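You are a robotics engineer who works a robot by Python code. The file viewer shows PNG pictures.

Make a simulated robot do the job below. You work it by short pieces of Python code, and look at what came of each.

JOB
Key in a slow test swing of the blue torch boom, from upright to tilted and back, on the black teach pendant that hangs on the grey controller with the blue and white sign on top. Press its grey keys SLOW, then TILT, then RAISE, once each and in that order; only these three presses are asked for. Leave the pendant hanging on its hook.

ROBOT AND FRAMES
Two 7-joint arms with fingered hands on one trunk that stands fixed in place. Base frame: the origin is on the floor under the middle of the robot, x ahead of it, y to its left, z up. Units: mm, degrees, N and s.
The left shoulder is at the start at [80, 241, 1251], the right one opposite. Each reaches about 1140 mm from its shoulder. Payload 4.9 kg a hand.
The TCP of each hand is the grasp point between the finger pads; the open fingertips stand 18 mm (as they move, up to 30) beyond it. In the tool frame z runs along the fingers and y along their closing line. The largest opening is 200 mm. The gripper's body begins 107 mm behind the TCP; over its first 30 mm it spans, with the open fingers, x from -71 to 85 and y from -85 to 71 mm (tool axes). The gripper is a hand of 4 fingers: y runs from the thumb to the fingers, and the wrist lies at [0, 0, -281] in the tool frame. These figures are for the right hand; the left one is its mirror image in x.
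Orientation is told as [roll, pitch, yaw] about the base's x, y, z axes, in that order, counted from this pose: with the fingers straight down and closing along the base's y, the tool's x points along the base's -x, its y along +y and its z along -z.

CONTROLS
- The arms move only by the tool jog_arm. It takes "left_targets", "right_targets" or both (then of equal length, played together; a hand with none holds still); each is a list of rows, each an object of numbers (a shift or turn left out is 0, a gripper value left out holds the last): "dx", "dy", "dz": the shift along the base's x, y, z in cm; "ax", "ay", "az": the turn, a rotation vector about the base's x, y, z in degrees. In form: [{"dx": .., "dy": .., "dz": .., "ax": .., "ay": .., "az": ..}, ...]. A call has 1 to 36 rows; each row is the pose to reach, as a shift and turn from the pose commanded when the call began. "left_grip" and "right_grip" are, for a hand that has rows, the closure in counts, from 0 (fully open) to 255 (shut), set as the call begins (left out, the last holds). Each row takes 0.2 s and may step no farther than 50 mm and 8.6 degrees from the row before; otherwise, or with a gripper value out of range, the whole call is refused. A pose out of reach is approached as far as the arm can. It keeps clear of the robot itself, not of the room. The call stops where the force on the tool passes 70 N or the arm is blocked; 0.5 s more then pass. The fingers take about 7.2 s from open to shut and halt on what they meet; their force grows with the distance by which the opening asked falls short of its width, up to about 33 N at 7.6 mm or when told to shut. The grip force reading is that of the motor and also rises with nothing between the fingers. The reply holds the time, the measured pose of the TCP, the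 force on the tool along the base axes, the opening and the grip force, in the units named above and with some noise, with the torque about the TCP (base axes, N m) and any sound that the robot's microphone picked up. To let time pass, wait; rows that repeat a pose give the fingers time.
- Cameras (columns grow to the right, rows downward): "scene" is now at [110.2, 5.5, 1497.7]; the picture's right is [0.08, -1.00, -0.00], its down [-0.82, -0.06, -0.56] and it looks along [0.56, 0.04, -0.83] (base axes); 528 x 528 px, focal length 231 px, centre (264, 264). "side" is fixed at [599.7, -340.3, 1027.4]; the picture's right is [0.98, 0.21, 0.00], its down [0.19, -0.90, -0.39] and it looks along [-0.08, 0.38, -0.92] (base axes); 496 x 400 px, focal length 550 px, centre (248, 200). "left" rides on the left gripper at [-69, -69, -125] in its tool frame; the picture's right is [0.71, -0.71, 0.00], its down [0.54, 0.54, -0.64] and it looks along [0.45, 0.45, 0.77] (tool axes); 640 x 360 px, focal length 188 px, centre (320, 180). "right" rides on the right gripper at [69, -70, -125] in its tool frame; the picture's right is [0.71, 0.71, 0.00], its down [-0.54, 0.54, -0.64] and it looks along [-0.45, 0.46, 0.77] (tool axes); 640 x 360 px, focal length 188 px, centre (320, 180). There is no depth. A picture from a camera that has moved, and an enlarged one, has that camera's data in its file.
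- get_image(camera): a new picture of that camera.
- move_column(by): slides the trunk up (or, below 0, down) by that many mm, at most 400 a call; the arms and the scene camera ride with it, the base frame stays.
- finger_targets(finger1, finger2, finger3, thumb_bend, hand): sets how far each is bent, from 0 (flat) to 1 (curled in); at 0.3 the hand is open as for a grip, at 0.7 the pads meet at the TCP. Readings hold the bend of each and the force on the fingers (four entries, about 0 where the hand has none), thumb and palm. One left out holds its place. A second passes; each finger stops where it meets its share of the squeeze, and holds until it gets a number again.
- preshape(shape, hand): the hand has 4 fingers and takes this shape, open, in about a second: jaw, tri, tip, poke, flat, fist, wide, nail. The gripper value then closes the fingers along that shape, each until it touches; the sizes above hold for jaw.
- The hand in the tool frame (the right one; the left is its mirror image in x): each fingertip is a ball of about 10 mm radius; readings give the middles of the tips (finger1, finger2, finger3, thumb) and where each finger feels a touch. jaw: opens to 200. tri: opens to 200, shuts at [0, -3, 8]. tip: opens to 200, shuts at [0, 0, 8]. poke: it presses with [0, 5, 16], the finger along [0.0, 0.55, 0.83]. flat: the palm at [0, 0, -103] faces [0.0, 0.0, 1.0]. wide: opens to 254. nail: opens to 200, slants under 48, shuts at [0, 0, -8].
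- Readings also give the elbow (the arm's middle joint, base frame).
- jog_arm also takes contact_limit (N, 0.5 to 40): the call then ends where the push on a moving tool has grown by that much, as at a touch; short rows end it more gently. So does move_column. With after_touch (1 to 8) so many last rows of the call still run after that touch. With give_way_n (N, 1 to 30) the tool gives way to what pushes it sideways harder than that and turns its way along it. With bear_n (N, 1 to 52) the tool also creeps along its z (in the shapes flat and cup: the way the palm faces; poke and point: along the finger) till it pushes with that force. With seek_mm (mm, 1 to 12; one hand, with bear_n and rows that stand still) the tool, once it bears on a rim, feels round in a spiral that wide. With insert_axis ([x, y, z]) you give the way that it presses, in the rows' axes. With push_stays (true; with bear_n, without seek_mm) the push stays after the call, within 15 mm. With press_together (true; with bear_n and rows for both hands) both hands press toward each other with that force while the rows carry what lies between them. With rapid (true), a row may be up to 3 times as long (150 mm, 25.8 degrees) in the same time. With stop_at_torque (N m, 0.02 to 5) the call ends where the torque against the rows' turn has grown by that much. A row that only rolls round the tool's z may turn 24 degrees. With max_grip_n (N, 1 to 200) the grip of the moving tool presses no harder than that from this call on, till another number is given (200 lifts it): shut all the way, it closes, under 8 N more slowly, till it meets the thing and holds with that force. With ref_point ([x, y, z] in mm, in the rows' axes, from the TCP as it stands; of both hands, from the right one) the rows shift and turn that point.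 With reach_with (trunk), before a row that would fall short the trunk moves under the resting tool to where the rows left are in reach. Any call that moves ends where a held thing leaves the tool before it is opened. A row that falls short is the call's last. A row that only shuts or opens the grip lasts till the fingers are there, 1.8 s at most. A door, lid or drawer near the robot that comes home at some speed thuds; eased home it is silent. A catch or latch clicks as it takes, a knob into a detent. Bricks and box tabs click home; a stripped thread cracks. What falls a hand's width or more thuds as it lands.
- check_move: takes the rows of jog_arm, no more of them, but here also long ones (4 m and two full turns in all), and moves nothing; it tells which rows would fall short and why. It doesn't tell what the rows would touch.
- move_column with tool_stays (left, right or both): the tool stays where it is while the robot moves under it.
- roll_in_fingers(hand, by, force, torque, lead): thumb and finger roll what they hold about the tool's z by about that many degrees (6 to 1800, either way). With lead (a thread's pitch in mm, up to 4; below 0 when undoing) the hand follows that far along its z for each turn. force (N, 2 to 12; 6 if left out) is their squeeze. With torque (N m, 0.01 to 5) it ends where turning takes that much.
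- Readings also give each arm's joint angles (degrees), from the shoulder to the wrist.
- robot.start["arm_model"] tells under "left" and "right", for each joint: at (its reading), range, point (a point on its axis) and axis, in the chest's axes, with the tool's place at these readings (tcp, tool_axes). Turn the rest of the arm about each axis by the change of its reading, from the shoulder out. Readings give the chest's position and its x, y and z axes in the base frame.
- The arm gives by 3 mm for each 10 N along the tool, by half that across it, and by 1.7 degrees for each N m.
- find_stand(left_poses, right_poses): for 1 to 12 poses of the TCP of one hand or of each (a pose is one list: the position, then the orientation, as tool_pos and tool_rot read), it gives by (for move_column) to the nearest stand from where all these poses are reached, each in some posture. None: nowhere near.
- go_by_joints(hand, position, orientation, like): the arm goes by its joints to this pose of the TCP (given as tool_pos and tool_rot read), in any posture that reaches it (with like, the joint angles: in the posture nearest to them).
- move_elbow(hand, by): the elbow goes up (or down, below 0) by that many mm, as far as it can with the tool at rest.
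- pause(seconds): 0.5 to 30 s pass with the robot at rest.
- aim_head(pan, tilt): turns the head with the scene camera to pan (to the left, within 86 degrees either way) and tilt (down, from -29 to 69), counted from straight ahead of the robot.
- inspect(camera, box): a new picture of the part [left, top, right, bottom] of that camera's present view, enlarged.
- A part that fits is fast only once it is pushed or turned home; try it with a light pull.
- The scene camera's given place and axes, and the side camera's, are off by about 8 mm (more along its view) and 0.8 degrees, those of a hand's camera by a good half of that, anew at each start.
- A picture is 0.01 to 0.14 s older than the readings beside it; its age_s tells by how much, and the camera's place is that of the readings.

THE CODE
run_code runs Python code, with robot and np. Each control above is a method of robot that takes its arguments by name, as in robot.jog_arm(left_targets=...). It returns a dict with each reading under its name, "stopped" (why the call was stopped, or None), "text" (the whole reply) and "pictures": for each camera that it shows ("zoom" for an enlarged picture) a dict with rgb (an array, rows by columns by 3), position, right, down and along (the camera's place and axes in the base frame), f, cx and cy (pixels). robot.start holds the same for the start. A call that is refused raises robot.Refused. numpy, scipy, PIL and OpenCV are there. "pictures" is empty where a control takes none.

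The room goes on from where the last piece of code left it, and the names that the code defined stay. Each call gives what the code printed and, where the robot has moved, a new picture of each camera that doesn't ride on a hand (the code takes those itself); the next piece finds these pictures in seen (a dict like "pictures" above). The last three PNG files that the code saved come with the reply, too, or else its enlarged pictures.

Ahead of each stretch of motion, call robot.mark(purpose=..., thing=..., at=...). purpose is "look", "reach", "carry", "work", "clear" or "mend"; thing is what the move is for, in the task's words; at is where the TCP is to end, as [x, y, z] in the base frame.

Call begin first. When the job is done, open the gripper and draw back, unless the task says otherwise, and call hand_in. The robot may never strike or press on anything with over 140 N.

Request:
begin()

```text
The code runs in /workdir/runs/start0.
time: 0.0
left_tool_pos: [489.7, 82.4, 444.0]
left_tool_rot: [0.0, 0.1, 0.0]
left_contact_force: [-0.2, 1.1, -0.3]
left_wrist_torque: [0.03, 0.01, 0.02]
left_grip_width: 199.8
left_gripper_force: 0.1
left_shape: jaw
left_bend: [0.3, 0.3, 0.3, 0.3]
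left_finger forces: [0.1, 0.0, 0.1, 0.1, 0.1, 0.1]
left_fingertips: [[-110.0, 0.0, 7.8], [-0.1, 110.1, 7.6], [109.7, -0.2, 7.6], [0.7, -109.4, 8.3]]
left_joint angles: [-23.7, -1.4, 2.4, 86.3, 0.0, -84.9, 111.3]
left_elbow: [107.5, 230.7, 802.9]
right_tool_pos: [403.7, -290.4, 385.0]
right_tool_rot: [-0.1, 0.0, 0.1]
right_contact_force: [-0.5, 0.5, 0.1]
right_wrist_torque: [-0.02, -0.02, 0.03]
right_grip_width: 200.1
right_gripper_force: 0.1
right_shape: jaw
right_bend: [0.3, 0.3, 0.3, 0.3]
right_finger forces: [0.1, 0.0, 0.0, 0.1, 0.0, 0.0]
right_fingertips: [[108.8, -0.2, 8.6], [-0.5, 109.1, 7.9], [-108.7, -0.2, 8.1], [0.2, -110.1, 8.1]]
right_joint angles: [45.3, -15.7, -25.5, 89.4, -6.9, -75.3, -108.9]
right_elbow: [34.0, -168.4, 808.5]
trunk travel left (down, up): [-269.0, 571.0]
chest position: [1.9, -1.0, 1251.2]
chest axes: [[1.0, 0.0004, -0.0021], [-0.0004, 1.0, 0.0003], [0.0021, -0.0003, 1.0]]
head pan, tilt: [4.3, 55.7]
at 0 s; pictures: scene, side
```

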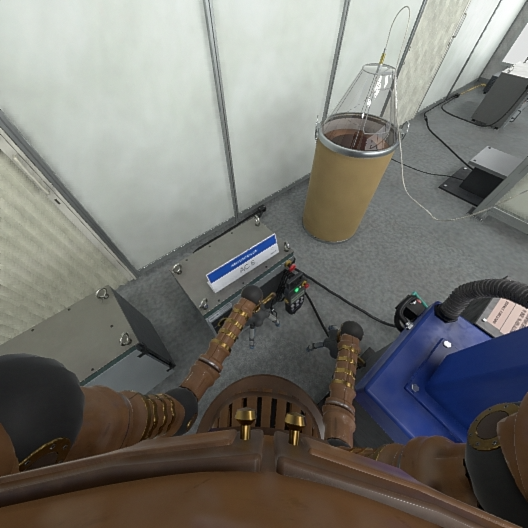

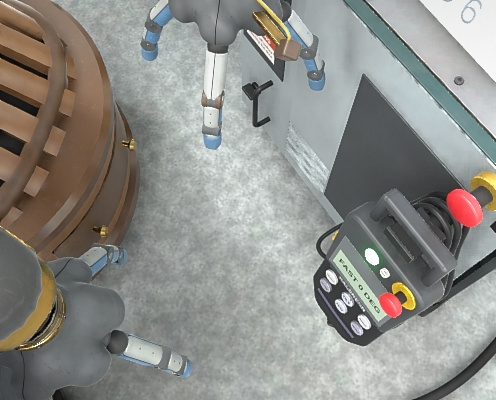

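```python
from PIL import Image
def save(p,n): Image.fromarray(np.asarray(p['rgb']).astype(np.uint8)).save(n)
a=robot.inspect(camera='side',box=[300,240,420,360]); pa=a['pictures']['zoom']; save(pa,'a.png')
b=robot.inspect(camera='scene',box=[255,245,335,325]); pb=b['pictures']['zoom']; save(pb,'b.png')
c=robot.inspect(camera='side',box=[280,150,496,370]); pc=c['pictures']['zoom']; save(pc,'c.png')
for p in (pa,pb,pc): print({k:(v if k!='rgb' else v.shape) for k,v in p.items()})
print(robot.start.keys()); print(robot.start['arm_model'])
```

```text
{'position': array([ 599.7, -340.3, 1027.4]), 'right': array([0.9782, 0.2079, 0.    ]), 'down': array([ 0.1914, -0.9004, -0.3907]), 'along': array([-0.0812,  0.3822, -0.9205]), 'f': 1831.7, 'cx': -125.3, 'cy': -133.3, 'age_s': 0.033, 'rgb': (400, 496, 3)}
{'position': array([ 110.2,    5.5, 1497.7]), 'right': array([ 7.620e-02, -9.971e-01, -4.000e-04]), 'down': array([-0.8249, -0.0628, -0.5618]), 'along': array([ 0.5601,  0.0432, -0.8273]), 'f': 1522.3, 'cx': 59.4, 'cy': 125.4, 'age_s': 0.05, 'rgb': (528, 528, 3)}
{'position': array([ 599.7, -340.3, 1027.4]), 'right': array([0.9782, 0.2079, 0.    ]), 'down': array([ 0.1914, -0.9004, -0.3907]), 'along': array([-0.0812,  0.3822, -0.9205]), 'f': 999.1, 'cx': 45.1, 'cy': 90.9, 'age_s': 0.033, 'rgb': (400, 496, 3)}
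dict_keys(['stopped', 'text', 'time', 'left_tool_pos', 'left_tool_rot', 'left_contact_force', 'left_wrist_torque', 'left_grip_width', 'left_gripper_force', 'left_shape', 'left_bend', 'left_finger forces', 'left_fingertips', 'left_joint angles', 'left_elbow', 'right_tool_pos', 'right_tool_rot', 'right_contact_force', 'right_wrist_torque', 'right_grip_width', 'right_gripper_force', 'right_shape', 'right_bend', 'right_finger forces', 'right_fingertips', 'right_joint angles', 'right_elbow', 'trunk travel left (down, up)', 'chest position', 'chest axes', 'head pan, tilt', 'pictures', 'arm_model'])
{'left': {'at': [-23.66, -1.36, 2.4, 86.33, 0.03, -84.91, 111.27], 'range': [[-107.0, 107.0], [-66.0, 124.0], [-147.0, 147.0], [2.0, 147.0], [-164.0, 164.0], [-115.0, 115.0], [-172.0, 172.0]], 'point': [[77.2, 241.3, 110.6], [77.4, 241.3, 0.2], [74.7, 242.5, -133.9], [107.1, 230.4, -447.8], [226.5, 184.1, -500.3], [487.2, 82.7, -524.4], [487.4, 82.7, -594.4]], 'axis': [[-0.0021, 0.0003, 1.0], [-0.4013, -0.9159, -0.0006], [0.0197, -0.0093, 0.9998], [-0.3626, -0.932, -0.0015], [-0.9286, 0.3611, 0.0857], [-0.3625, -0.932, -0.001], [-0.0032, 0.0002, 1.0]], 'slides': [False, False, False, False, False, False, False], 'tcp': [488.1, 82.6, -805.1], 'tool_axes': [[-1.0, -0.0003, -0.0032], [-0.0003, 1.0, -0.0002], [0.0032, -0.0002, -1.0]]}, 'right': {'at': [45.34, -15.67, -25.54, 89.45, -6.89, -75.28, -108.89], 'range': [[-107.0, 107.0], [-66.0, 124.0], [-147.0, 147.0], [2.0, 147.0], [-164.0, 164.0], [-115.0, 115.0], [-172.0, 172.0]], 'point': [[77.2, -240.6, 110.7], [77.4, -240.6, 0.4], [52.2, -214.9, -128.9], [31.4, -167.9, -440.4], [144.3, -201.2, -513.4], [401.4, -289.0, -583.8], [401.6, -289.1, -653.8]], 'axis': [[0.0021, -0.0003, -1.0], [-0.7113, -0.7029, -0.0013], [-0.1878, 0.1918, -0.9633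], [-0.3498, -0.9295, -0.1169], [0.916, -0.3131, -0.251], [-0.3236, -0.9462, -0.0009], [0.0033, -0.0002, -1.0]], 'slides': [False, False, False, False, False, False, False], 'tcp': [402.3, -289.1, -864.5], 'tool_axes': [[-1.0, -0.0001, -0.0033], [-0.0001, 1.0, -0.0002], [0.0033, -0.0002, -1.0]]}}
at 0 s; pictures: a.png, b.png, c.png
```

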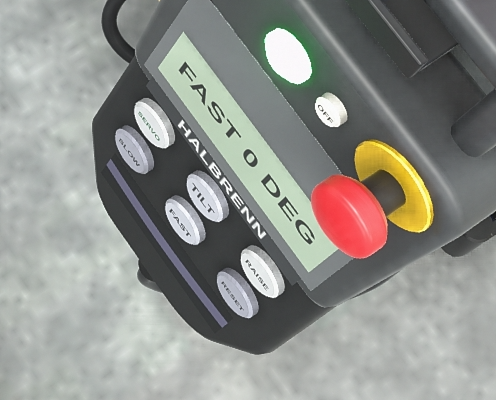

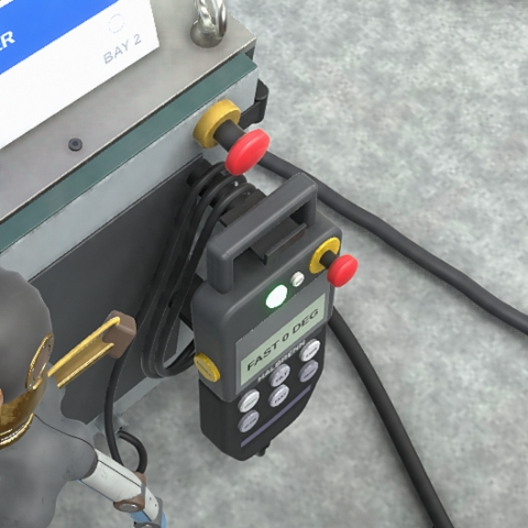

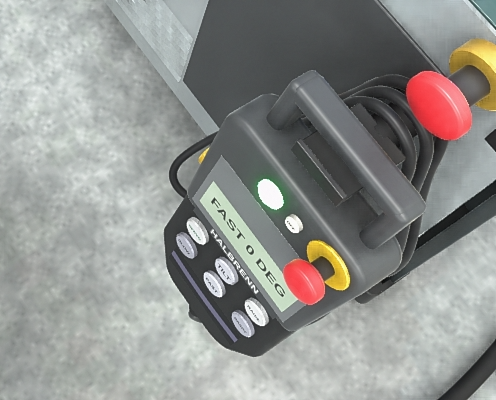

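```python
b=robot.inspect(camera='scene',box=[275,270,320,315]); pb2=b['pictures']['zoom']; save(pb2,'b.png')
l=robot.get_image(camera='left')['pictures']['left']; save(l,'l.png')
r=robot.get_image(camera='right')['pictures']['right']; save(r,'r.png')
for p in (pb2,l,r): print({k:(v if k!='rgb' else v.shape) for k,v in p.items()})
```

```text
{'position': array([ 110.2,    5.5, 1497.7]), 'right': array([ 7.620e-02, -9.971e-01, -4.000e-04]), 'down': array([-0.8249, -0.0628, -0.5618]), 'along': array([ 0.5601,  0.0432, -0.8273]), 'f': 2706.4, 'cx': -129.1, 'cy': -70.4, 'age_s': 0.05, 'rgb': (528, 528, 3)}
{'position': array([560.6,  12.6, 567.7]), 'right': array([-7.070e-01, -7.072e-01,  6.000e-04]), 'down': array([-0.5408,  0.5412,  0.6439]), 'along': array([-0.4557,  0.455 , -0.765 ]), 'f': 188.4, 'cx': 320.0, 'cy': 180.0, 'age_s': 0.015, 'rgb': (360, 640, 3)}
{'position': array([ 334. , -358.6,  509.5]), 'right': array([-0.707 ,  0.7073,  0.0012]), 'down': array([0.5428, 0.5415, 0.642 ]), 'along': array([ 0.4535,  0.4546, -0.7667]), 'f': 188.4, 'cx': 320.0, 'cy': 180.0, 'age_s': 0.049, 'rgb': (360, 640, 3)}
at 0 s; pictures: b.png, l.png, r.png
```

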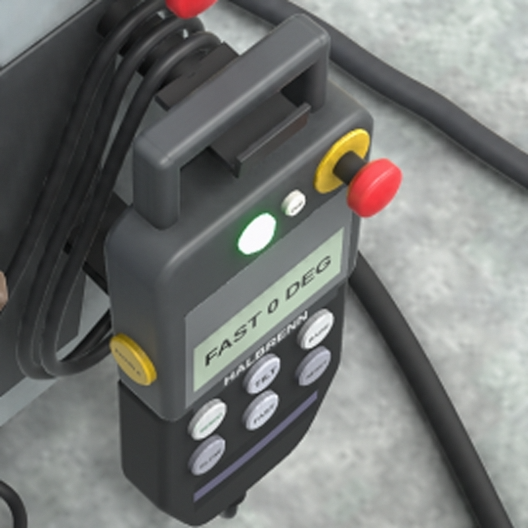

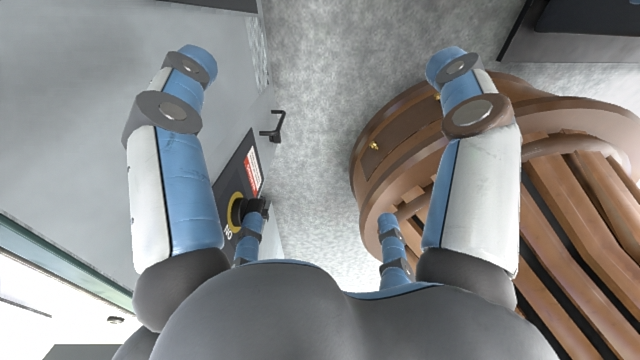

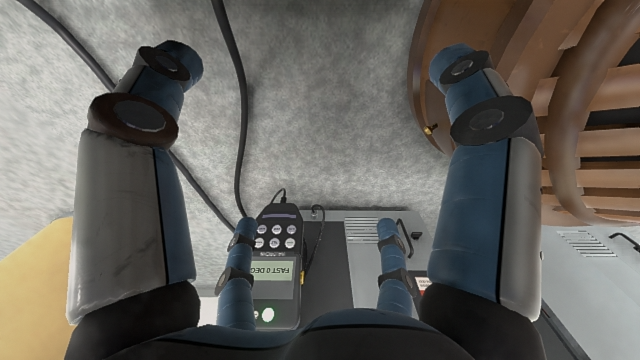

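```python
pr=robot.inspect(camera='right',box=[225,200,332,260])['pictures']['zoom']; save(pr,'r.png')
pr2=robot.inspect(camera='right',box=[150,180,440,345])['pictures']['zoom']; save(pr2,'r2.png')
pa2=robot.inspect(camera='side',box=[305,262,388,342])['pictures']['zoom']; save(pa2,'a.png')
for p in (pr,pr2,pa2): print({k:(v if k!='rgb' else v.shape) for k,v in p.items()})
```

```text
{'position': array([ 334. , -358.6,  509.5]), 'right': array([-0.707 ,  0.7073,  0.0012]), 'down': array([0.5428, 0.5415, 0.642 ]), 'along': array([ 0.4535,  0.4546, -0.7667]), 'f': 1127.0, 'cx': 568.2, 'cy': -119.1, 'age_s': 0.049, 'rgb': (360, 640, 3)}
{'position': array([ 334. , -358.6,  509.5]), 'right': array([-0.707 ,  0.7073,  0.0012]), 'down': array([0.5428, 0.5415, 0.642 ]), 'along': array([ 0.4535,  0.4546, -0.7667]), 'f': 411.1, 'cx': 374.5, 'cy': -0.0, 'age_s': 0.049, 'rgb': (360, 640, 3)}
{'position': array([ 599.7, -340.3, 1027.4]), 'right': array([0.9782, 0.2079, 0.    ]), 'down': array([ 0.1914, -0.9004, -0.3907]), 'along': array([-0.0812,  0.3822, -0.9205]), 'f': 2747.5, 'cx': -244.5, 'cy': -310.0, 'age_s': 0.033, 'rgb': (400, 496, 3)}
at 0 s; pictures: r.png, r2.png, a.png
```

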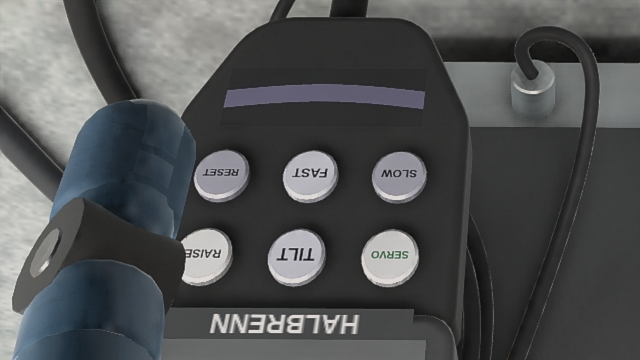

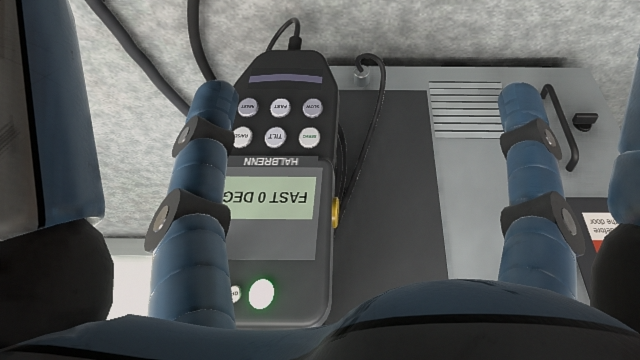

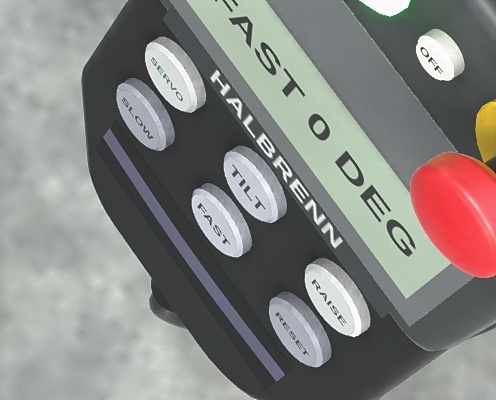

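```python
def ray(p,uv):
    d=np.array(p['along'])+np.array(p['right'])*(uv[0]-p['cx'])/p['f']+np.array(p['down'])*(uv[1]-p['cy'])/p['f']
    return np.array(p['position'],float),d/np.linalg.norm(d)
def tri(rs,w=None):
    A=np.zeros((3,3));b=np.zeros(3)
    for i,(o,d) in enumerate(rs):
        M=(np.eye(3)-np.outer(d,d))*(1 if w is None else w[i]);A+=M;b+=M@o
    x=np.linalg.solve(A,b)
    return x,[round(float(np.linalg.norm(np.cross(x-o,d))),1) for o,d in rs]
def proj(p,X):
    v=np.array(X)-p['position'];z=v@p['along']
    return np.array([p['cx']+p['f']*(v@p['right'])/z,p['cy']+p['f']*(v@p['down'])/z])
np.set_printoptions(precision=1,suppress=True)
obs={'SERVO':[(170,79),(210,421),(390,258)],
'TILT':[(249,189),(265,377),(296,257)],
'RAISE':[(331,301),(319,331),(203,257)],
'SLOW':[(141,119),(209,459),(400,175)],
'FAST':[(216,225),(263,414),(310,174)],
'RESET':[(296,335),(316,370),(221,174)]}
K={}
for k,v in obs.items():
    rs=[ray(pa2,v[0]),ray(pb2,v[1]),ray(pr,v[2])]
    x,e=tri(rs,[1/12**2,1/18**2,1/6**2]);K[k]=x
    print(k,x,e,tri(rs[:2]),tri([rs[0],rs[2]]),tri(rs[1:]))
P=np.array(list(K.values()));c0=P.mean(0)
u,s,vt=np.linalg.svd(P-c0);print(c0,s,np.round(vt,3).tolist())
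```

```text
SERVO [ 674.2 -118.7  257.7] [3.9, 3.5, 1.1] (array([ 671.4, -117. ,  259.9]), [2.4, 2.4]) (array([ 674.5, -116.9,  257.5]), [2.4, 2.4]) (array([ 671.6, -119.8,  258.4]), [1.8, 1.8])
TILT [ 700.5 -145.9  257.7] [4.3, 3.9, 1.1] (array([ 697.7, -144. ,  259.4]), [2.8, 2.8]) (array([ 701.1, -143.9,  257.3]), [2.6, 2.6]) (array([ 697.3, -147.2,  258.6]), [1.9, 1.9])
RAISE [ 727.  -172.6  257.8] [4.5, 3.3, 1.1] (array([ 723.9, -170.9,  261.6]), [2.8, 2.8]) (array([ 727.6, -170.5,  257.4]), [2.7, 2.7]) (array([ 723.8, -174. ,  259. ]), [1.3, 1.3])
SLOW [ 670.7 -121.7  221.1] [3.8, 4.1, 1.0] (array([ 668.1, -120.2,  222.1]), [2.8, 2.8]) (array([ 671.3, -119.8,  220.6]), [2.3, 2.3]) (array([ 667.5, -123.1,  222.3]), [1.9, 1.9])
FAST [ 697.2 -149.2  221.1] [4.4, 4.0, 1.2] (array([ 694.4, -147.2,  222.8]), [2.9, 2.9]) (array([ 697.8, -147.2,  220.6]), [2.7, 2.7]) (array([ 693.9, -150.5,  222.3]), [1.9, 1.9])
RESET [ 724.  -176.1  221.1] [4.4, 4.3, 1.1] (array([ 721.4, -174.3,  222.5]), [3.3, 3.3]) (array([ 725. , -174.1,  220.4]), [2.6, 2.6]) (array([ 719.8, -177.6,  223. ]), [1.8, 1.8])
[ 698.9 -147.4  239.4] [75.8 45.2  0.3] [[0.7, -0.715, -0.001], [0.09, 0.087, 0.992], [-0.709, -0.694, 0.125]]
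at 0 s; pictures: none, as the robot has not moved
```

```python
s1=robot.inspect(camera='scene',box=[290,250,528,488])['pictures']['zoom']; save(s1,'s1.png')
s2=robot.inspect(camera='scene',box=[170,200,370,400])['pictures']['zoom']; save(s2,'s2.png')
s3=robot.inspect(camera='side',box=[130,0,400,218])['pictures']['zoom']; save(s3,'s3.png')
from scipy.spatial.transform import Rotation as Ro
R0=np.diag([-1.,1,-1])
def rot2R(r): return Ro.from_euler('xyz',r,degrees=True).as_matrix()@R0
def R2rot(R): return Ro.from_matrix(R@R0.T).as_euler('xyz',degrees=True)
h=np.array([0.714,0.700,0]);h/=np.linalg.norm(h);up=np.array([0,0,1.])
n=np.array([-0.709,-0.694,0.125]);n/=np.linalg.norm(n)
def mkR(pitch):
    a=np.radians(pitch);z=h*np.cos(a)-up*np.sin(a);y=h*np.sin(a)+up*np.cos(a);return np.c_[np.cross(y,z),y,z]
tipo=np.array([0,5,16.])
for pitch in (20,30,40):
    R=mkR(pitch)
    poses=[list(K[k]+n*s-R@tipo)+list(R2rot(R)) for k in('SLOW','TILT','RAISE') for s in (-15,80)]
    print(pitch,R2rot(R),robot.find_stand(right_poses=[[float(x) for x in p] for p in poses])['text'])
```

```text
20 [ 70.    0.  -45.6] by: None
30 [ 60.    0.  -45.6] by: -200.0
40 [ 50.    0.  -45.6] by: -200.0
at 0 s; pictures: scene, side, s1.png, s2.png, s3.png
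```

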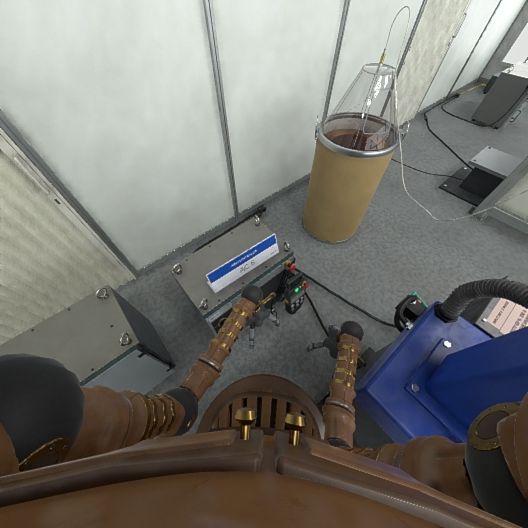

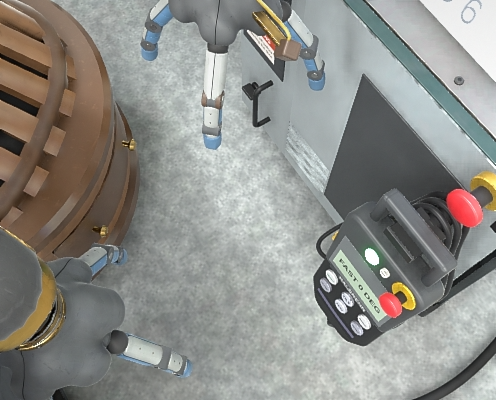

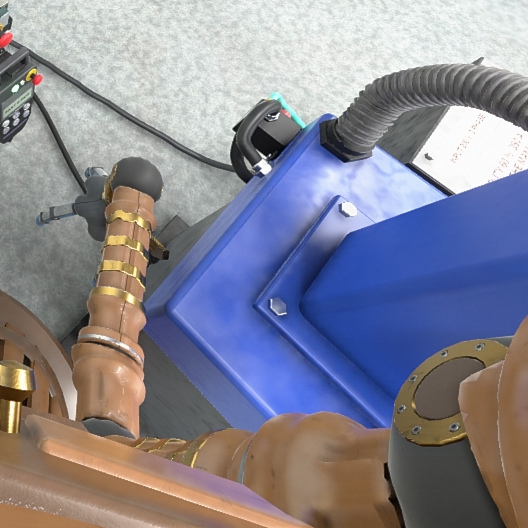

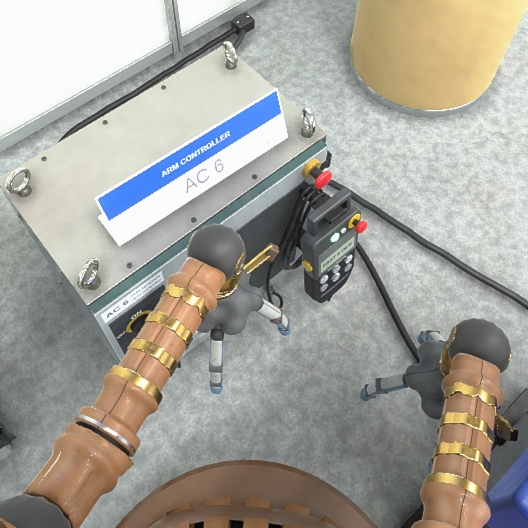

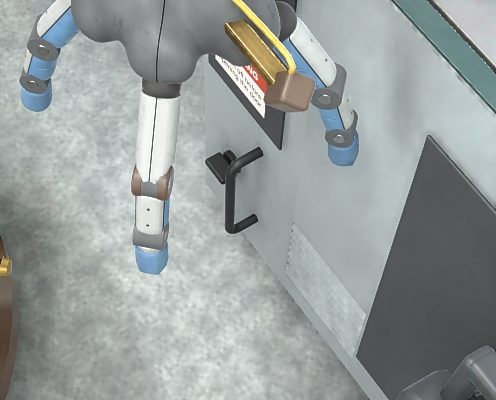

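```python
pl2=robot.inspect(camera='left',box=[460,0,640,101])['pictures']['zoom']
im=(np.clip((pl2['rgb']/255.)**0.6,0,1)*255).astype(np.uint8); Image.fromarray(im).save('l2.png')
s4=robot.inspect(camera='scene',box=[310,335,410,435])['pictures']['zoom']; save(s4,'s4.png')
pl3=robot.inspect(camera='left',box=[140,80,460,260])['pictures']['zoom']; save(pl3,'l3.png')
def atz(p,uv,z):
    o,d=ray(p,uv);return o+d*(z-o[2])/d[2]
print(atz(l,(497,60),0),atz(l,(533,30),20))
print('ctrl top corner',tri([ray(s2,(325,137)),ray(s2,(325,138))])[1])
sd=robot.start['pictures']['side']
print('screw',tri([ray(s2,(255,177)),ray(sd,(459,80))]))
print('ctrl estop',tri([ray(pb,(249,153)),ray(pc,(436,107))]))
print('pend estop',tri([ray(pb2,(379,190)),ray(pc,(301,283))]))
print('lamp',tri([ray(pb2,(257,234)),ray(pc,(270,193)),ray(pr2,(261,294))]))
print('handle',tri([ray(s3,(230,170)),ray(l,(277,139))]),tri([ray(s3,(230,229)),ray(l,(284,112))]))
print('floor edge',atz(s3,(355,385),0),atz(s3,(260,255),0),atz(pr2,(430,68),0),atz(pr2,(590,68),0))
```

```text
[ 185.8 -255.2    0. ] [ 207. -320.   20.]
ctrl top corner [0.0, 0.0]
screw (array([744.8,  42.4, 539.5]), [2.7, 2.7])
ctrl estop (array([768. , -90.5, 508.5]), [2.5, 2.5])
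pend estop (array([ 725.9, -178.7,  406.2]), [3.0, 3.0])
lamp (array([ 702.6, -124.6,  399.9]), [2.7, 4.2, 3.6])
handle (array([492.9, 210.7, 202.8]), [4.1, 4.1]) (array([503.2, 187.7, 126. ]), [1.9, 1.9])
floor edge [662.1  96.8   0. ] [528.8 235.    0. ] [679.5 134.9   0. ] [467.3 347.8   0. ]
at 0 s; pictures: l2.png, s4.png, l3.png
```

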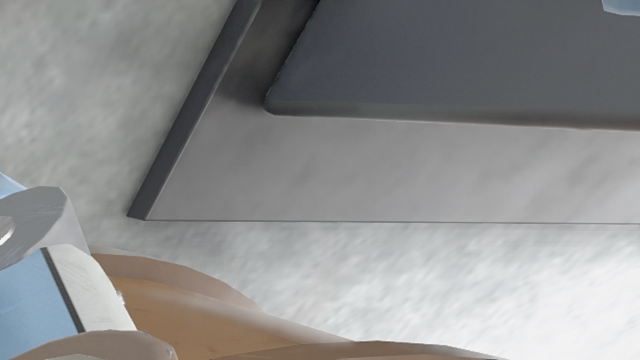

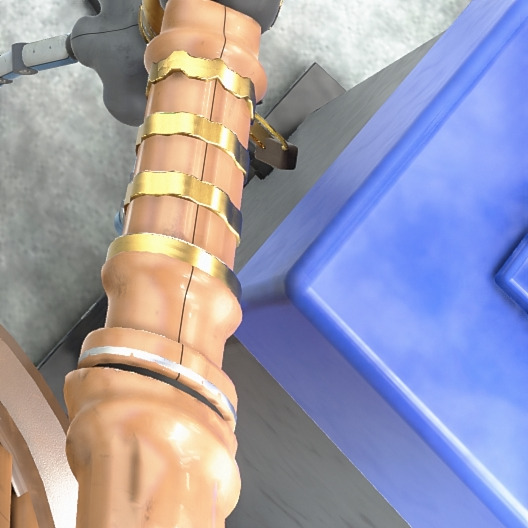

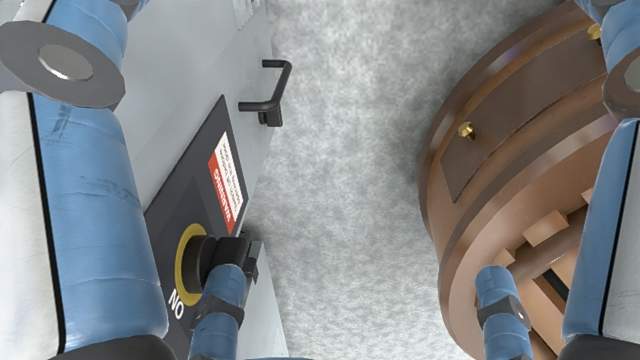

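```python
robot.mark(purpose='look',thing='blue torch boom',at=[403.7,-290.4,385.0])
r=robot.aim_head(pan=-65,tilt=15)
print(r['text'])
sb=robot.get_image(camera='scene')['pictures']['scene']
Image.fromarray(sb['rgb']).resize((1056,1056),Image.LANCZOS).save('sb.png')
```

```text
time: 1.8
left_tool_pos: [489.4, 82.2, 443.9]
left_tool_rot: [0.0, 0.1, 0.0]
left_contact_force: [-0.4, 0.0, 0.0]
left_wrist_torque: [0.0, 0.04, 0.01]
left_grip_width: 199.8
left_gripper_force: 0.0
left_shape: jaw
left_bend: [0.3, 0.3, 0.3, 0.3]
left_finger forces: [0.1, 0.1, 0.0, 0.1, 0.0, 0.0]
left_fingertips: [[-110.0, 0.0, 7.8], [-0.1, 110.1, 7.6], [109.7, -0.2, 7.6], [0.7, -109.4, 8.3]]
left_joint angles: [-23.7, -1.4, 2.4, 86.3, 0.0, -85.0, 111.3]
left_elbow: [107.5, 230.7, 802.9]
right_tool_pos: [403.4, -290.7, 384.7]
right_tool_rot: [-0.1, 0.1, 0.1]
right_contact_force: [-1.2, 1.1, -0.7]
right_wrist_torque: [0.01, -0.01, -0.02]
right_grip_width: 200.1
right_gripper_force: 0.1
right_shape: jaw
right_bend: [0.3, 0.3, 0.3, 0.3]
right_finger forces: [0.0, 0.0, 0.0, 0.1, 0.0, 0.0]
right_fingertips: [[108.8, -0.2, 8.6], [-0.5, 109.1, 7.9], [-108.7, -0.2, 8.1], [0.2, -110.1, 8.1]]
right_joint angles: [45.3, -15.6, -25.5, 89.4, -6.9, -75.3, -108.9]
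right_elbow: [34.0, -168.4, 808.5]
trunk travel left (down, up): [-269.0, 571.0]
chest position: [1.9, -1.1, 1251.2]
chest axes: [[1.0, 0.0, -0.0021], [0.0, 1.0, 0.0003], [0.0021, -0.0003, 1.0]]
head pan, tilt: [-64.9, 15.1]
at 2 s; pictures: scene, side, sb.png
```

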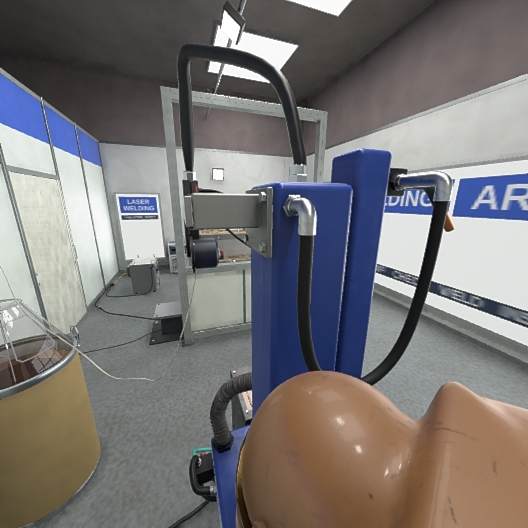

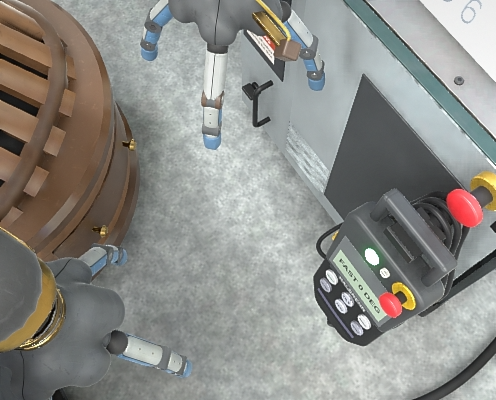

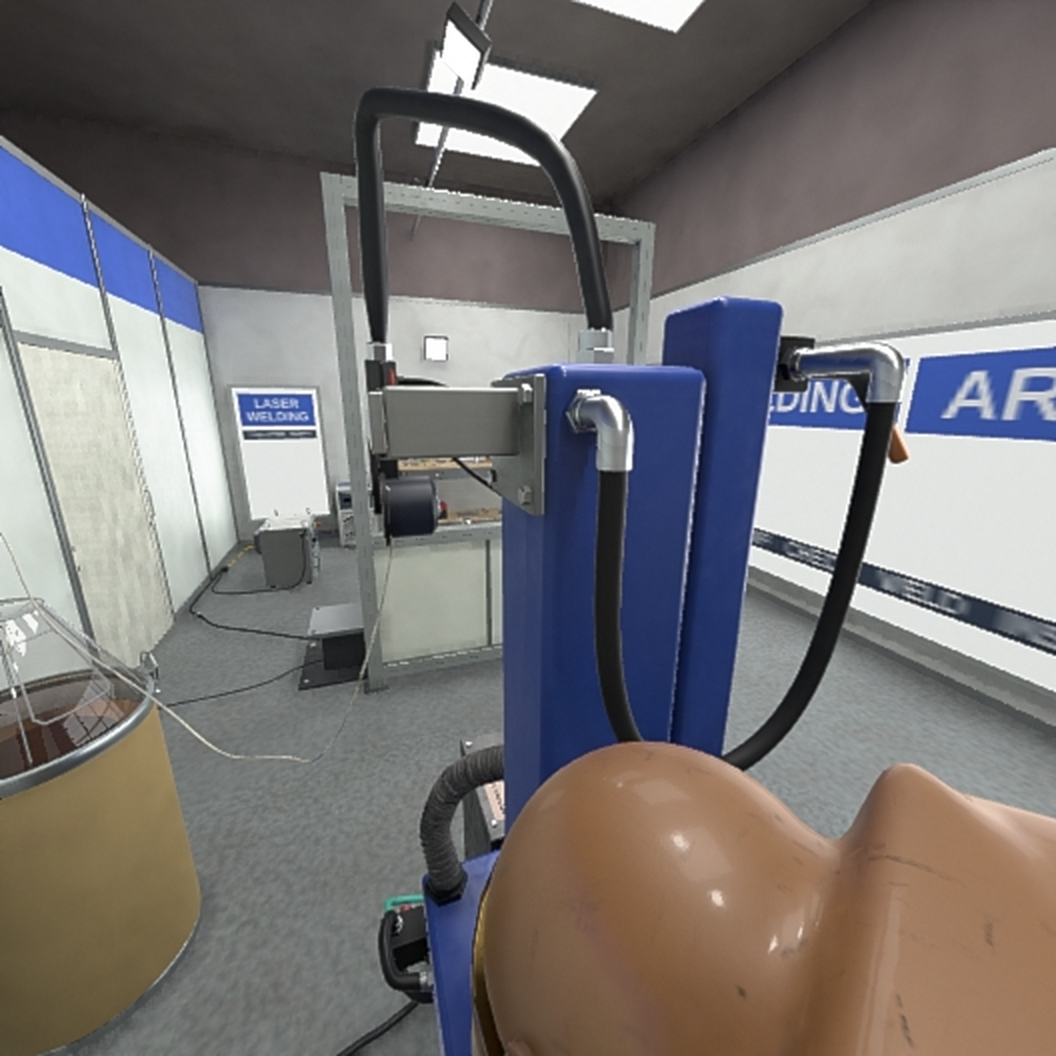

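```python
print(sb['position'],tri([ray(sb,(445/2,890/2)),ray(s1,(345,137))]),tri([ray(sb,(427/2,982/2)),ray(s1,(264,168))]))
AM=robot.start['arm_model']
def fk(q,side='right',chest=np.array([1.9,-1,1251.2])):
    m=AM[side];R=np.eye(3);t=np.zeros(3);pts=[]
    for i in range(7):
        a=np.array(m['axis'][i]);a/=np.linalg.norm(a);p=np.array(m['point'][i])
        pts.append(R@p+t+chest)
        Ri=Ro.from_rotvec(a*np.radians(q[i]-m['at'][i])).as_matrix()
        t=R@(p-Ri@p)+t;R=R@Ri
    return R@np.array(m['tcp'])+t+chest,R@np.array(m['tool_axes']).T,np.array(pts)
q0=np.array(robot.start['right_joint angles']);print(fk(q0))
from scipy.optimize import least_squares
rng=np.array(AM['right']['range'])
e1=np.array([.707,-.707,0]);e2=np.array([-.707,-.707,0]);cor=np.array([218,-310,0.])
def dbox(X,top=670):
    v=X-cor;a=np.maximum(0,np.maximum(-(v@e1),v@e1-450));b=np.maximum(0,-(v@e2));c=np.maximum(0,v[...,2]-top)
    return np.sqrt(a*a+b*b+c*c)
def clear(pts):
    s=np.linspace(0,1,15)[:,None]
    X=np.vstack([pts[i]*(1-s)+pts[i+1]*s for i in (2,3,4,5)])
    return dbox(X).min()
def ik(P,R,qi,dz,wq=0.05,elb=None):
    ch=np.array([1.9,-1,1251.2+dz])
    def f(q):
        p,Rr,pts=fk(q,chest=ch)
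        r=[p-P,300*Ro.from_matrix(Rr@R.T).as_rotvec(),wq*(q-qi)]
        if elb is not None: r.append([0.3*(pts[3][1]-elb)])
        return np.concatenate(r)
    s=least_squares(f,np.clip(qi,rng[:,0]+1.1,rng[:,1]-1.1),bounds=(rng[:,0]+1,rng[:,1]-1))
    p,Rr,pts=fk(s.x,chest=ch)
    return s.x,np.linalg.norm(s.fun[:6]),pts
for pitch in (30,40):
  for dz in (-150,-200,-260):
    R=mkR(pitch)
    for k,s in (('SLOW',-10),('SLOW',60),('RAISE',-10),('RAISE',40)):
        q,e,pts=ik(K[k]+n*s-R@tipo,R,q0,dz)
        print(pitch,dz,k,s,q,round(e,1),pts[3],pts[5],round(clear(pts)))
```

```text
[  77.1  -94.2 1564.7] (array([ 448.5, -564.1,  784.7]), [1.1, 1.1]) (array([ 431. , -488.5,  694.6]), [2.5, 2.5])
(array([ 403.3, -289.7,  386.2]), array([[-1., -0.,  0.],
       [-0.,  1.,  0.],
       [-0.,  0., -1.]]), array([[  79.1, -241.6, 1361.9],
       [  79.3, -241.6, 1251.6],
       [  54. , -215.9, 1122.3],
       [  33.1, -168.8,  810.8],
       [ 145.9, -202. ,  737.7],
       [ 402.9, -289.8,  666.9],
       [ 403. , -289.8,  596.9]]))
30 -150 SLOW -10 [   7.5   13.2    0.1   33.8   89.7  -43.  -122.3] 0.3 [ 221.1 -260.3  675.9] [ 492.5 -296.4  364.2] 50
30 -150 SLOW 60 [  32.     4.8  -19.2   47.4   83.   -48.3 -115.9] 0.2 [ 152.2 -270.7  659.4] [ 442.9 -345.   372.9] 21
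30 -150 RAISE -10 [   9.4   19.2    7.    31.7   79.   -48.3 -117.4] 0.3 [ 262.9 -277.3  693.3] [ 548.8 -347.3  400.9] 60
30 -150 RAISE 40 [  22.2   12.7   -6.6   42.8   78.6  -51.1 -111.9] 0.2 [ 210.1 -289.5  674.6] [ 513.3 -382.   407. ] 17
30 -200 SLOW -10 [  26.8    5.6  -23.    54.    80.2  -42.5 -104. ] 0.2 [ 160.3 -264.1  610.4] [ 492.5 -296.4  364.1] 39
30 -200 SLOW 60 [  45.9   -1.3  -28.8   62.9   71.4  -52.8 -104.2] 0.1 [ 112.6 -246.5  603.8] [ 442.9 -345.   372.8] 31
30 -200 RAISE -10 [  22.3   11.7  -13.6   52.    75.4  -47.9 -100. ] 0.1 [ 204.  -282.1  622. ] [ 548.8 -347.3  400.7] 25
30 -200 RAISE 40 [ 33.    7.2 -18.5  58.9  72.  -53.3 -99. ] 0.1 [ 167.3 -282.7  613.1] [ 513.3 -382.   407. ] 12
30 -260 SLOW -10 [ 38.9   0.1 -31.5  69.7  67.3 -47.6 -90.6] 0.1 [ 122.2 -247.9  544.6] [ 492.5 -296.4  364. ] 49
30 -260 SLOW 60 [ 53.2  -6.6 -31.7  76.9  61.8 -59.5 -95. ] 0.1 [  87.6 -215.4  543.3] [ 442.9 -345.   372.7] 46
30 -260 RAISE -10 [ 31.3   7.3 -22.1  67.3  66.8 -51.7 -86.9] 0.1 [ 169.2 -277.6  553.1] [ 548.8 -347.3  400.7] 23
30 -260 RAISE 40 [ 40.    3.3 -23.8  72.8  64.5 -58.1 -88.3] 0.1 [ 139.5 -269.7  547.4] [ 513.3 -382.   406.9] 16
40 -150 SLOW -10 [ 19.1   9.4 -19.9  47.9  69.6 -37.1 -94.2] 0.2 [ 190.1 -264.8  667. ] [ 513.2 -276.1  406.9] 43
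40 -150 SLOW 60 [ 38.2   1.8 -27.5  58.6  62.3 -46.1 -95.1] 0.1 [ 132.  -258.2  655.9] [ 463.6 -324.7  415.6] 33
40 -150 RAISE -10 [ 17.   15.3 -11.6  45.6  64.7 -43.5 -92.4] 0.1 [ 232.6 -279.8  681.2] [ 569.4 -327.   443.6] 35
40 -150 RAISE 40 [ 27.9  10.1 -17.6  54.1  61.9 -48.5 -91.4] 0.1 [ 189.8 -285.6  668.5] [ 534.  -361.7  449.8] 17
40 -200 SLOW -10 [ 30.1   4.4 -28.8  62.6  57.9 -42.5 -81.5] 0.1 [ 151.1 -259.8  608.6] [ 513.2 -276.1  406.8] 46
40 -200 SLOW 60 [ 46.   -2.9 -31.3  71.2  53.5 -52.8 -87.4] 0.1 [ 104.4 -235.8  603.2] [ 463.6 -324.7  415.6] 46
40 -200 RAISE -10 [ 25.2  10.8 -20.2  60.2  57.1 -48.1 -80.3] 0.1 [ 196.8 -280.8  619.9] [ 569.4 -327.   443.5] 26
40 -200 RAISE 40 [ 34.4   6.3 -22.9  66.8  55.2 -53.8 -82.2] 0.1 [ 161.3 -277.8  611.5] [ 534.  -361.7  449.8] 18
40 -260 SLOW -10 [ 37.3   0.2 -32.9  76.   48.9 -50.  -72.5] 0.1 [ 123.  -246.1  544.6] [ 513.2 -276.1  406.8] 56
40 -260 SLOW 60 [ 50.5  -6.9 -32.9  83.4  46.8 -60.3 -80.8] 0.0 [  85.2 -212.4  543.5] [ 463.6 -324.7  415.5] 58
40 -260 RAISE -10 [ 30.5   7.7 -24.4  73.2  50.5 -54.6 -70.9] 0.0 [ 172.7 -276.5  553.7] [ 569.4 -327.   443.5] 27
40 -260 RAISE 40 [ 38.7   3.5 -25.6  78.8  49.6 -60.4 -74.4] 0.0 [ 141.8 -268.1  547.7] [ 534.  -361.7  449.7] 23
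at 2 s; pictures: none, as the robot has not moved
```

```python
robot.mark(purpose='reach',thing='SLOW key of the teach pendant',at=[625,-160,232])
robot.aim_head(pan=-20,tilt=58)
r=robot.preshape(shape='poke',hand='right')
def show(r,side='right'):
    print('\n'.join(x for x in r['text'].split('\n') if not x.startswith('left' if side=='right' else 'zzz')))
show(r)
sc1=robot.get_image(camera='scene')['pictures']['scene']
rr=robot.get_image(camera='right')['pictures']['right']; save(rr,'r.png')
u=proj(sc1,[330,-300,520]);z1=robot.inspect(camera='scene',box=[int(u[0]-70),int(u[1]-70),int(u[0]+70),int(u[1]+70)])['pictures']['zoom']; save(z1,'z1.png')
save(robot.inspect(camera='side',box=[0,220,223,400])['pictures']['zoom'],'a.png')
```

```text
time: 4.9
right_tool_pos: [403.3, -290.6, 384.7]
right_tool_rot: [-0.1, 0.1, 0.1]
right_contact_force: [-0.6, -0.7, 0.0]
right_wrist_torque: [0.01, 0.04, 0.03]
right_grip_width: 0.1
right_gripper_force: 0.1
right_shape: poke
right_bend: [0.76, 0.75, 0.75, 0.8]
right_finger forces: [0.0, 0.0, 0.1, 0.0, 0.0, 0.0]
right_fingertips: [[32.2, -0.1, -37.5], [-0.1, 33.1, -34.9], [-31.6, 0.4, -36.6], [0.0, 2.0, 6.5]]
right_joint angles: [45.3, -15.6, -25.5, 89.4, -6.9, -75.3, -108.9]
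right_elbow: [34.0, -168.4, 808.5]
trunk travel left (down, up): [-269.0, 571.0]
chest position: [1.9, -1.0, 1251.2]
chest axes: [[1.0, 0.0, -0.0021], [0.0, 1.0, 0.0003], [0.0021, -0.0003, 1.0]]
head pan, tilt: [-20.0, 57.9]
at 5 s; pictures: scene, side, r.png, z1.png, a.png
```

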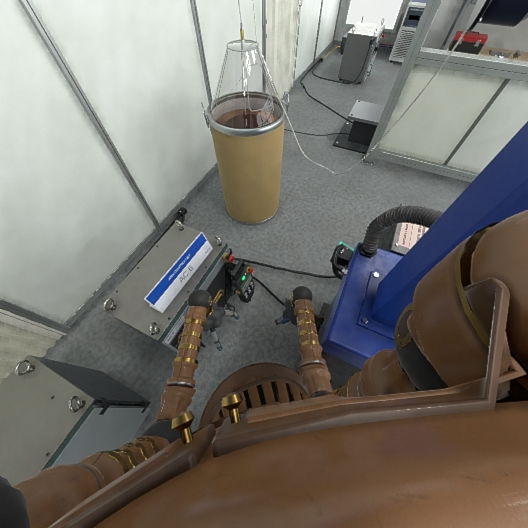

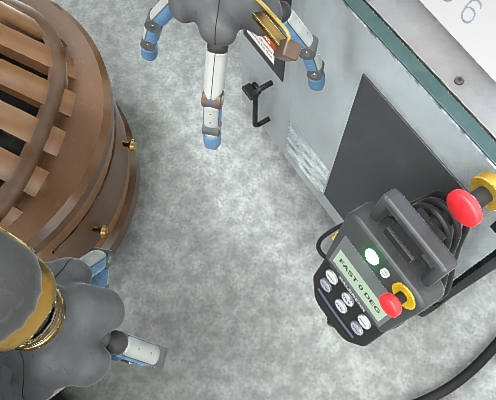

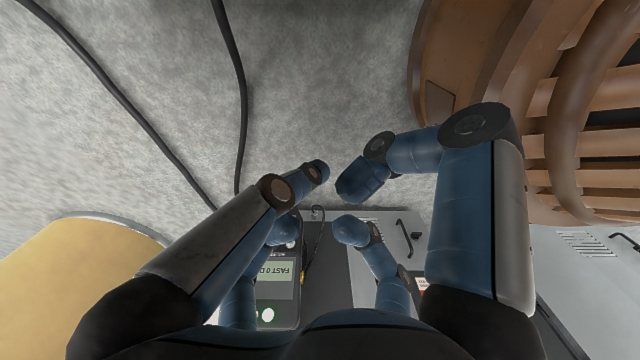

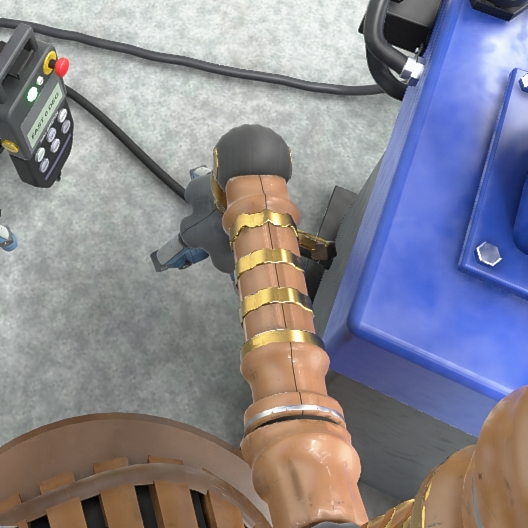

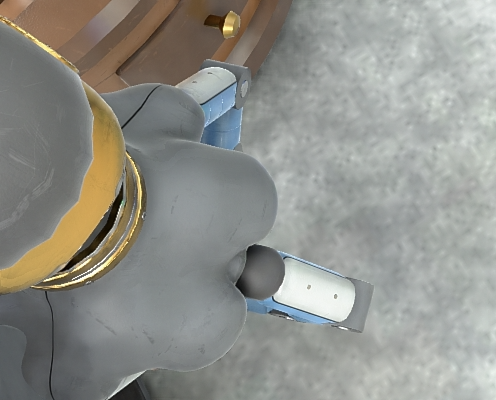

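```python
def pose(r): return np.array(r['right_tool_pos']),rot2R(r['right_tool_rot'])
Pc,Rc=pose(r)
def tool_plane(p,uv,ax,val,Pc,Rc):
    o,d=ray(p,uv);o=Rc.T@(o-Pc);d=Rc.T@d;return o+d*(val-o[ax])/d[ax]
print('PIP',tool_plane(rr,(468,124),1,-13,Pc,Rc),'DIP',tool_plane(rr,(378,146),1,-11,Pc,Rc))
print('thumb PIP',tool_plane(rr,(279,190),0,13,Pc,Rc),'DIP',tool_plane(rr,(312,172),0,11,Pc,Rc),proj(rr,Pc+Rc@np.array([0,2,6.5])))
ball=np.array([0,2,6.5])
def mkR2(pitch,yaw,roll=0):
    a,b=np.radians([pitch,yaw]);z=np.array([np.cos(a)*np.cos(b),np.cos(a)*np.sin(b),-np.sin(a)]);y=np.array([-np.sin(b),np.cos(b),0])
    return np.c_[np.cross(y,z),y,z]@Ro.from_euler('z',roll,degrees=True).as_matrix()
def tcp_for(X,s,R): return X+n*(s+10)-R@ball
pip=tool_plane(rr,(468,124),1,-13,Pc,Rc);dip=tool_plane(rr,(378,146),1,-11,Pc,Rc)
def kn(R):
    d=R.T@(-n);out=[]
    for e,l_ in (([1,0,0],[0,1,0]),([0,1,0],[1,0,0]),([-1,0,0],[0,1,0])):
        e=np.array(e);l_=np.array(l_)
        out.append(min(ball@d+10-((e*j[0]+np.array([0,0,j[2]]))@d+rad*np.sqrt(1-(l_@d)**2)+12*abs(l_@d)) for j,rad in ((pip,13),(dip,11))))
    return np.array(out)
for pitch,yaw in ((22,30),(25,30),(25,35),(28,30),(28,35)):
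  R=mkR2(pitch,yaw);print('==',pitch,yaw,np.round(R.T@(-n),2).tolist(),kn(R))
  for dz in (-200,-250):
   for el in (-120,-180):
    for k,s in (('SLOW',-10),('RAISE',30)):
        q,e,pts=ik(tcp_for(K[k],s,R),R,q0,dz,elb=el)
        print(dz,k,s,q,round(e,1),pts[3],pts[5],round(clear(pts)))
```

```text
PIP [ 86.9 -13.  -62.4] DIP [ 56.1 -11.  -36.8]
thumb PIP [ 13.  -38.8 -59. ] DIP [ 11.  -16.9 -23.2] [320.2 170.4]
== 22 30 [-0.24, 0.25, 0.94] [51.2 23.7 23.8]
-200 SLOW -10 [  28.    -3.9  -26.9   68.6   67.2  -25.5 -171. ] 56.8 [  95.  -228.4  603. ] [ 452.7 -229.5  392.9] 82
-200 RAISE 30 [  53.7   -2.6  -41.5   72.3   64.3  -36.8 -171. ] 51.2 [ 108.9 -234.4  603.5] [ 476.6 -308.8  426.5] 54
-200 SLOW -10 [ -29.5   -3.7   25.3   67.9   72.3  -22.  -171. ] 53.0 [  96.7 -252.8  603. ] [ 451.7 -232.1  389.2] 63
-200 RAISE 30 [ -27.7   -2.1   35.8   71.5   68.4  -34.1 -171. ] 47.4 [ 106.7 -255.2  603.5] [ 476.  -311.5  422.9] 38
-250 SLOW -10 [  40.9   -7.5  -34.4   75.9   63.8  -31.5 -171. ] 39.8 [  76.8 -207.9  553.8] [ 449.1 -237.9  373.1] 92
-250 RAISE 30 [  65.9   -6.1  -48.4   79.1   61.2  -43.3 -171. ] 35.2 [ 100.1 -210.5  554. ] [ 473.7 -317.2  408.3] 66
-250 SLOW -10 [   5.9   -5.8   -5.2   74.9   69.3  -27.4 -171. ] 34.4 [  76.9 -237.7  552.5] [ 448.2 -241.   367.6] 71
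-250 RAISE 30 [  25.9   -3.5  -13.4   77.8   66.2  -39.7 -171. ] 29.3 [  95.7 -238.7  552.8] [ 473.5 -320.9  402.5] 44
== 25 30 [-0.29, 0.25, 0.92] [53.3 22.7 20.5]
-200 SLOW -10 [  47.8   -4.4  -44.2   68.2   64.1  -27.4 -171. ] 45.4 [  98.6 -219.   603.5] [ 455.8 -230.6  392.8] 89
-200 RAISE 30 [  77.8   -3.7  -63.2   72.1   60.7  -38.9 -171. ] 40.9 [ 114.2 -224.2  604.2] [ 480.1 -309.5  428. ] 62
-200 SLOW -10 [  -9.2   -2.8    7.3   67.2   69.4  -24.  -171. ] 40.9 [ 100.1 -243.9  603. ] [ 455.1 -233.6  388.4] 69
-200 RAISE 30 [  16.8   -1.1   -6.5   70.9   65.2  -36.2 -171. ] 36.2 [ 112.8 -246.7  603.8] [ 480.5 -313.1  423.5] 44
-250 SLOW -10 [  53.4   -8.6  -44.1   75.9   60.1  -34.  -171. ] 29.5 [  81.2 -194.8  554.9] [ 452.4 -238.7  374.8] 101
-250 RAISE 30 [  78.6   -7.6  -58.4   79.2   57.1  -45.8 -171. ] 26.3 [ 107.3 -197.6  555.5] [ 477.6 -317.6  411.8] 76
-250 SLOW -10 [  24.1   -5.8  -20.7   74.6   65.9  -29.9 -171. ] 23.2 [  80.2 -225.8  552.8] [ 451.3 -242.4  368.2] 79
-250 RAISE 30 [  53.9   -4.1  -38.8   77.8   62.5  -42.2 -171. ] 19.3 [ 101.5 -226.9  553.3] [ 477.1 -322.   404.8] 53
== 25 35 [-0.3, 0.16, 0.94] [55.1 27.9 21.4]
-200 SLOW -10 [  38.6   -2.4  -35.8   67.9   64.   -31.7 -171. ] 51.1 [ 106.8 -232.   603.4] [ 467.2 -244.9  398.2] 75
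-200 RAISE 30 [  93.3   -1.5  -79.8   71.6   61.2  -42.7 -171. ] 47.6 [ 121.2 -239.4  604.4] [ 490.1 -323.   434.2] 48
-200 SLOW -10 [ -44.1   -2.5   42.1   67.2   68.7  -28.7 -171. ] 47.1 [ 107.4 -254.1  603.5] [ 465.8 -247.7  394.6] 57
-200 RAISE 30 [  86.     2.2  -77.4   70.    66.2  -39.8 -171. ] 42.3 [ 122.3 -264.9  605.2] [ 492.8 -327.8  429.3] 27
-250 SLOW -10 [  51.4   -6.4  -42.8   75.5   60.3  -38.4 -171. ] 35.1 [  90.2 -209.1  553.8] [ 464.3 -253.8  380.2] 88
-250 RAISE 30 [  84.8   -5.2  -65.7   78.4   57.7  -49.8 -171. ] 32.6 [ 115.7 -214.6  554.8] [ 489.1 -332.3  417.6] 63
-250 SLOW -10 [  11.7   -4.2   -8.4   74.3   65.6  -34.7 -171. ] 29.2 [  89.7 -237.6  552.6] [ 463.7 -257.5  374.3] 66
-250 RAISE 30 [  46.    -1.7  -31.7   77.    62.8  -46.4 -171. ] 25.9 [ 111.2 -242.5  553.6] [ 489.3 -336.8  411.3] 40
== 28 30 [-0.34, 0.25, 0.91] [55.3 21.5 17.1]
-200 SLOW -10 [  64.9   -5.6  -58.3   67.9   60.3  -29.8 -171. ] 34.8 [ 102.8 -207.   604.4] [ 459.5 -231.4  393.9] 97
-200 RAISE 30 [  91.9   -5.4  -74.4   72.1   56.5  -41.4 -171. ] 31.8 [ 121.1 -211.7  605.4] [ 484.4 -309.9  430.8] 73
-200 SLOW -10 [  21.8   -2.4  -21.3   66.6   66.4  -26.  -171. ] 29.2 [ 104.  -235.1  603.2] [ 458.8 -235.1  388.1] 76
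-200 RAISE 30 [  64.    -1.2  -52.3   70.6   62.7  -37.5 -171. ] 24.7 [ 116.7 -241.9  604. ] [ 483.3 -314.6  423.9] 48
-250 SLOW -10 [  64.6  -10.1  -52.1   76.    55.8  -36.8 -171. ] 20.5 [  86.8 -179.5  556.9] [ 456.3 -239.1  377.8] 112
-250 RAISE 30 [  88.2   -9.6  -65.2   79.5   52.5  -48.6 -171. ] 18.7 [ 116.  -183.1  557.8] [ 482.2 -317.5  416.7] 88
-250 SLOW -10 [  44.2   -6.6  -37.3   74.5   61.8  -32.8 -171. ] 13.0 [  84.3 -210.8  553.6] [ 455.  -243.5  370.1] 89
-250 RAISE 30 [  76.6   -5.7  -58.3   78.    57.8  -45.2 -171. ] 10.8 [ 109.2 -211.3  554.5] [ 481.4 -322.6  408.9] 66
== 28 35 [-0.35, 0.16, 0.92] [57.1 26.7 17.9]
-200 SLOW -10 [  66.    -3.4  -60.6   67.6   60.4  -33.8 -171. ] 40.5 [ 110.7 -221.6  604. ] [ 470.7 -245.4  399.2] 83
-200 RAISE 30 [ -64.5    3.1   80.2   70.9   57.4  -45.  -171. ] 37.7 [ 130.7 -230.8  605.6] [ 497.7 -324.5  436.2] 57
-200 SLOW -10 [  -0.1   -1.2    1.    66.6   65.   -31.1 -171. ] 36.1 [ 112.1 -242.5  603.7] [ 470.6 -248.6  395. ] 66
-200 RAISE 30 [  42.4    1.   -31.4   69.9   62.5  -41.8 -171. ] 32.1 [ 126.7 -254.9  605.2] [ 496.  -328.2  431. ] 36
-250 SLOW -10 [  65.1   -7.7  -53.5   75.6   56.1  -41.  -171. ] 26.0 [  95.3 -195.3  555.2] [ 468.3 -253.8  383.2] 98
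-250 RAISE 30 [  94.9   -7.1  -73.3   78.7   53.3  -52.3 -171. ] 24.8 [ 123.4 -201.6  556.5] [ 493.8 -331.8  422.3] 75
-250 SLOW -10 [  37.7   -4.5  -31.5   74.2   61.8  -37.3 -171. ] 18.9 [  93.7 -224.8  553. ] [ 467.5 -258.3  376.1] 75
-250 RAISE 30 [  84.6   -3.2  -67.6   77.2   58.5  -49.  -171. ] 17.2 [ 117.5 -229.1  554.3] [ 493.2 -336.8  415.1] 52
at 5 s; pictures: none, as the robot has not moved
```

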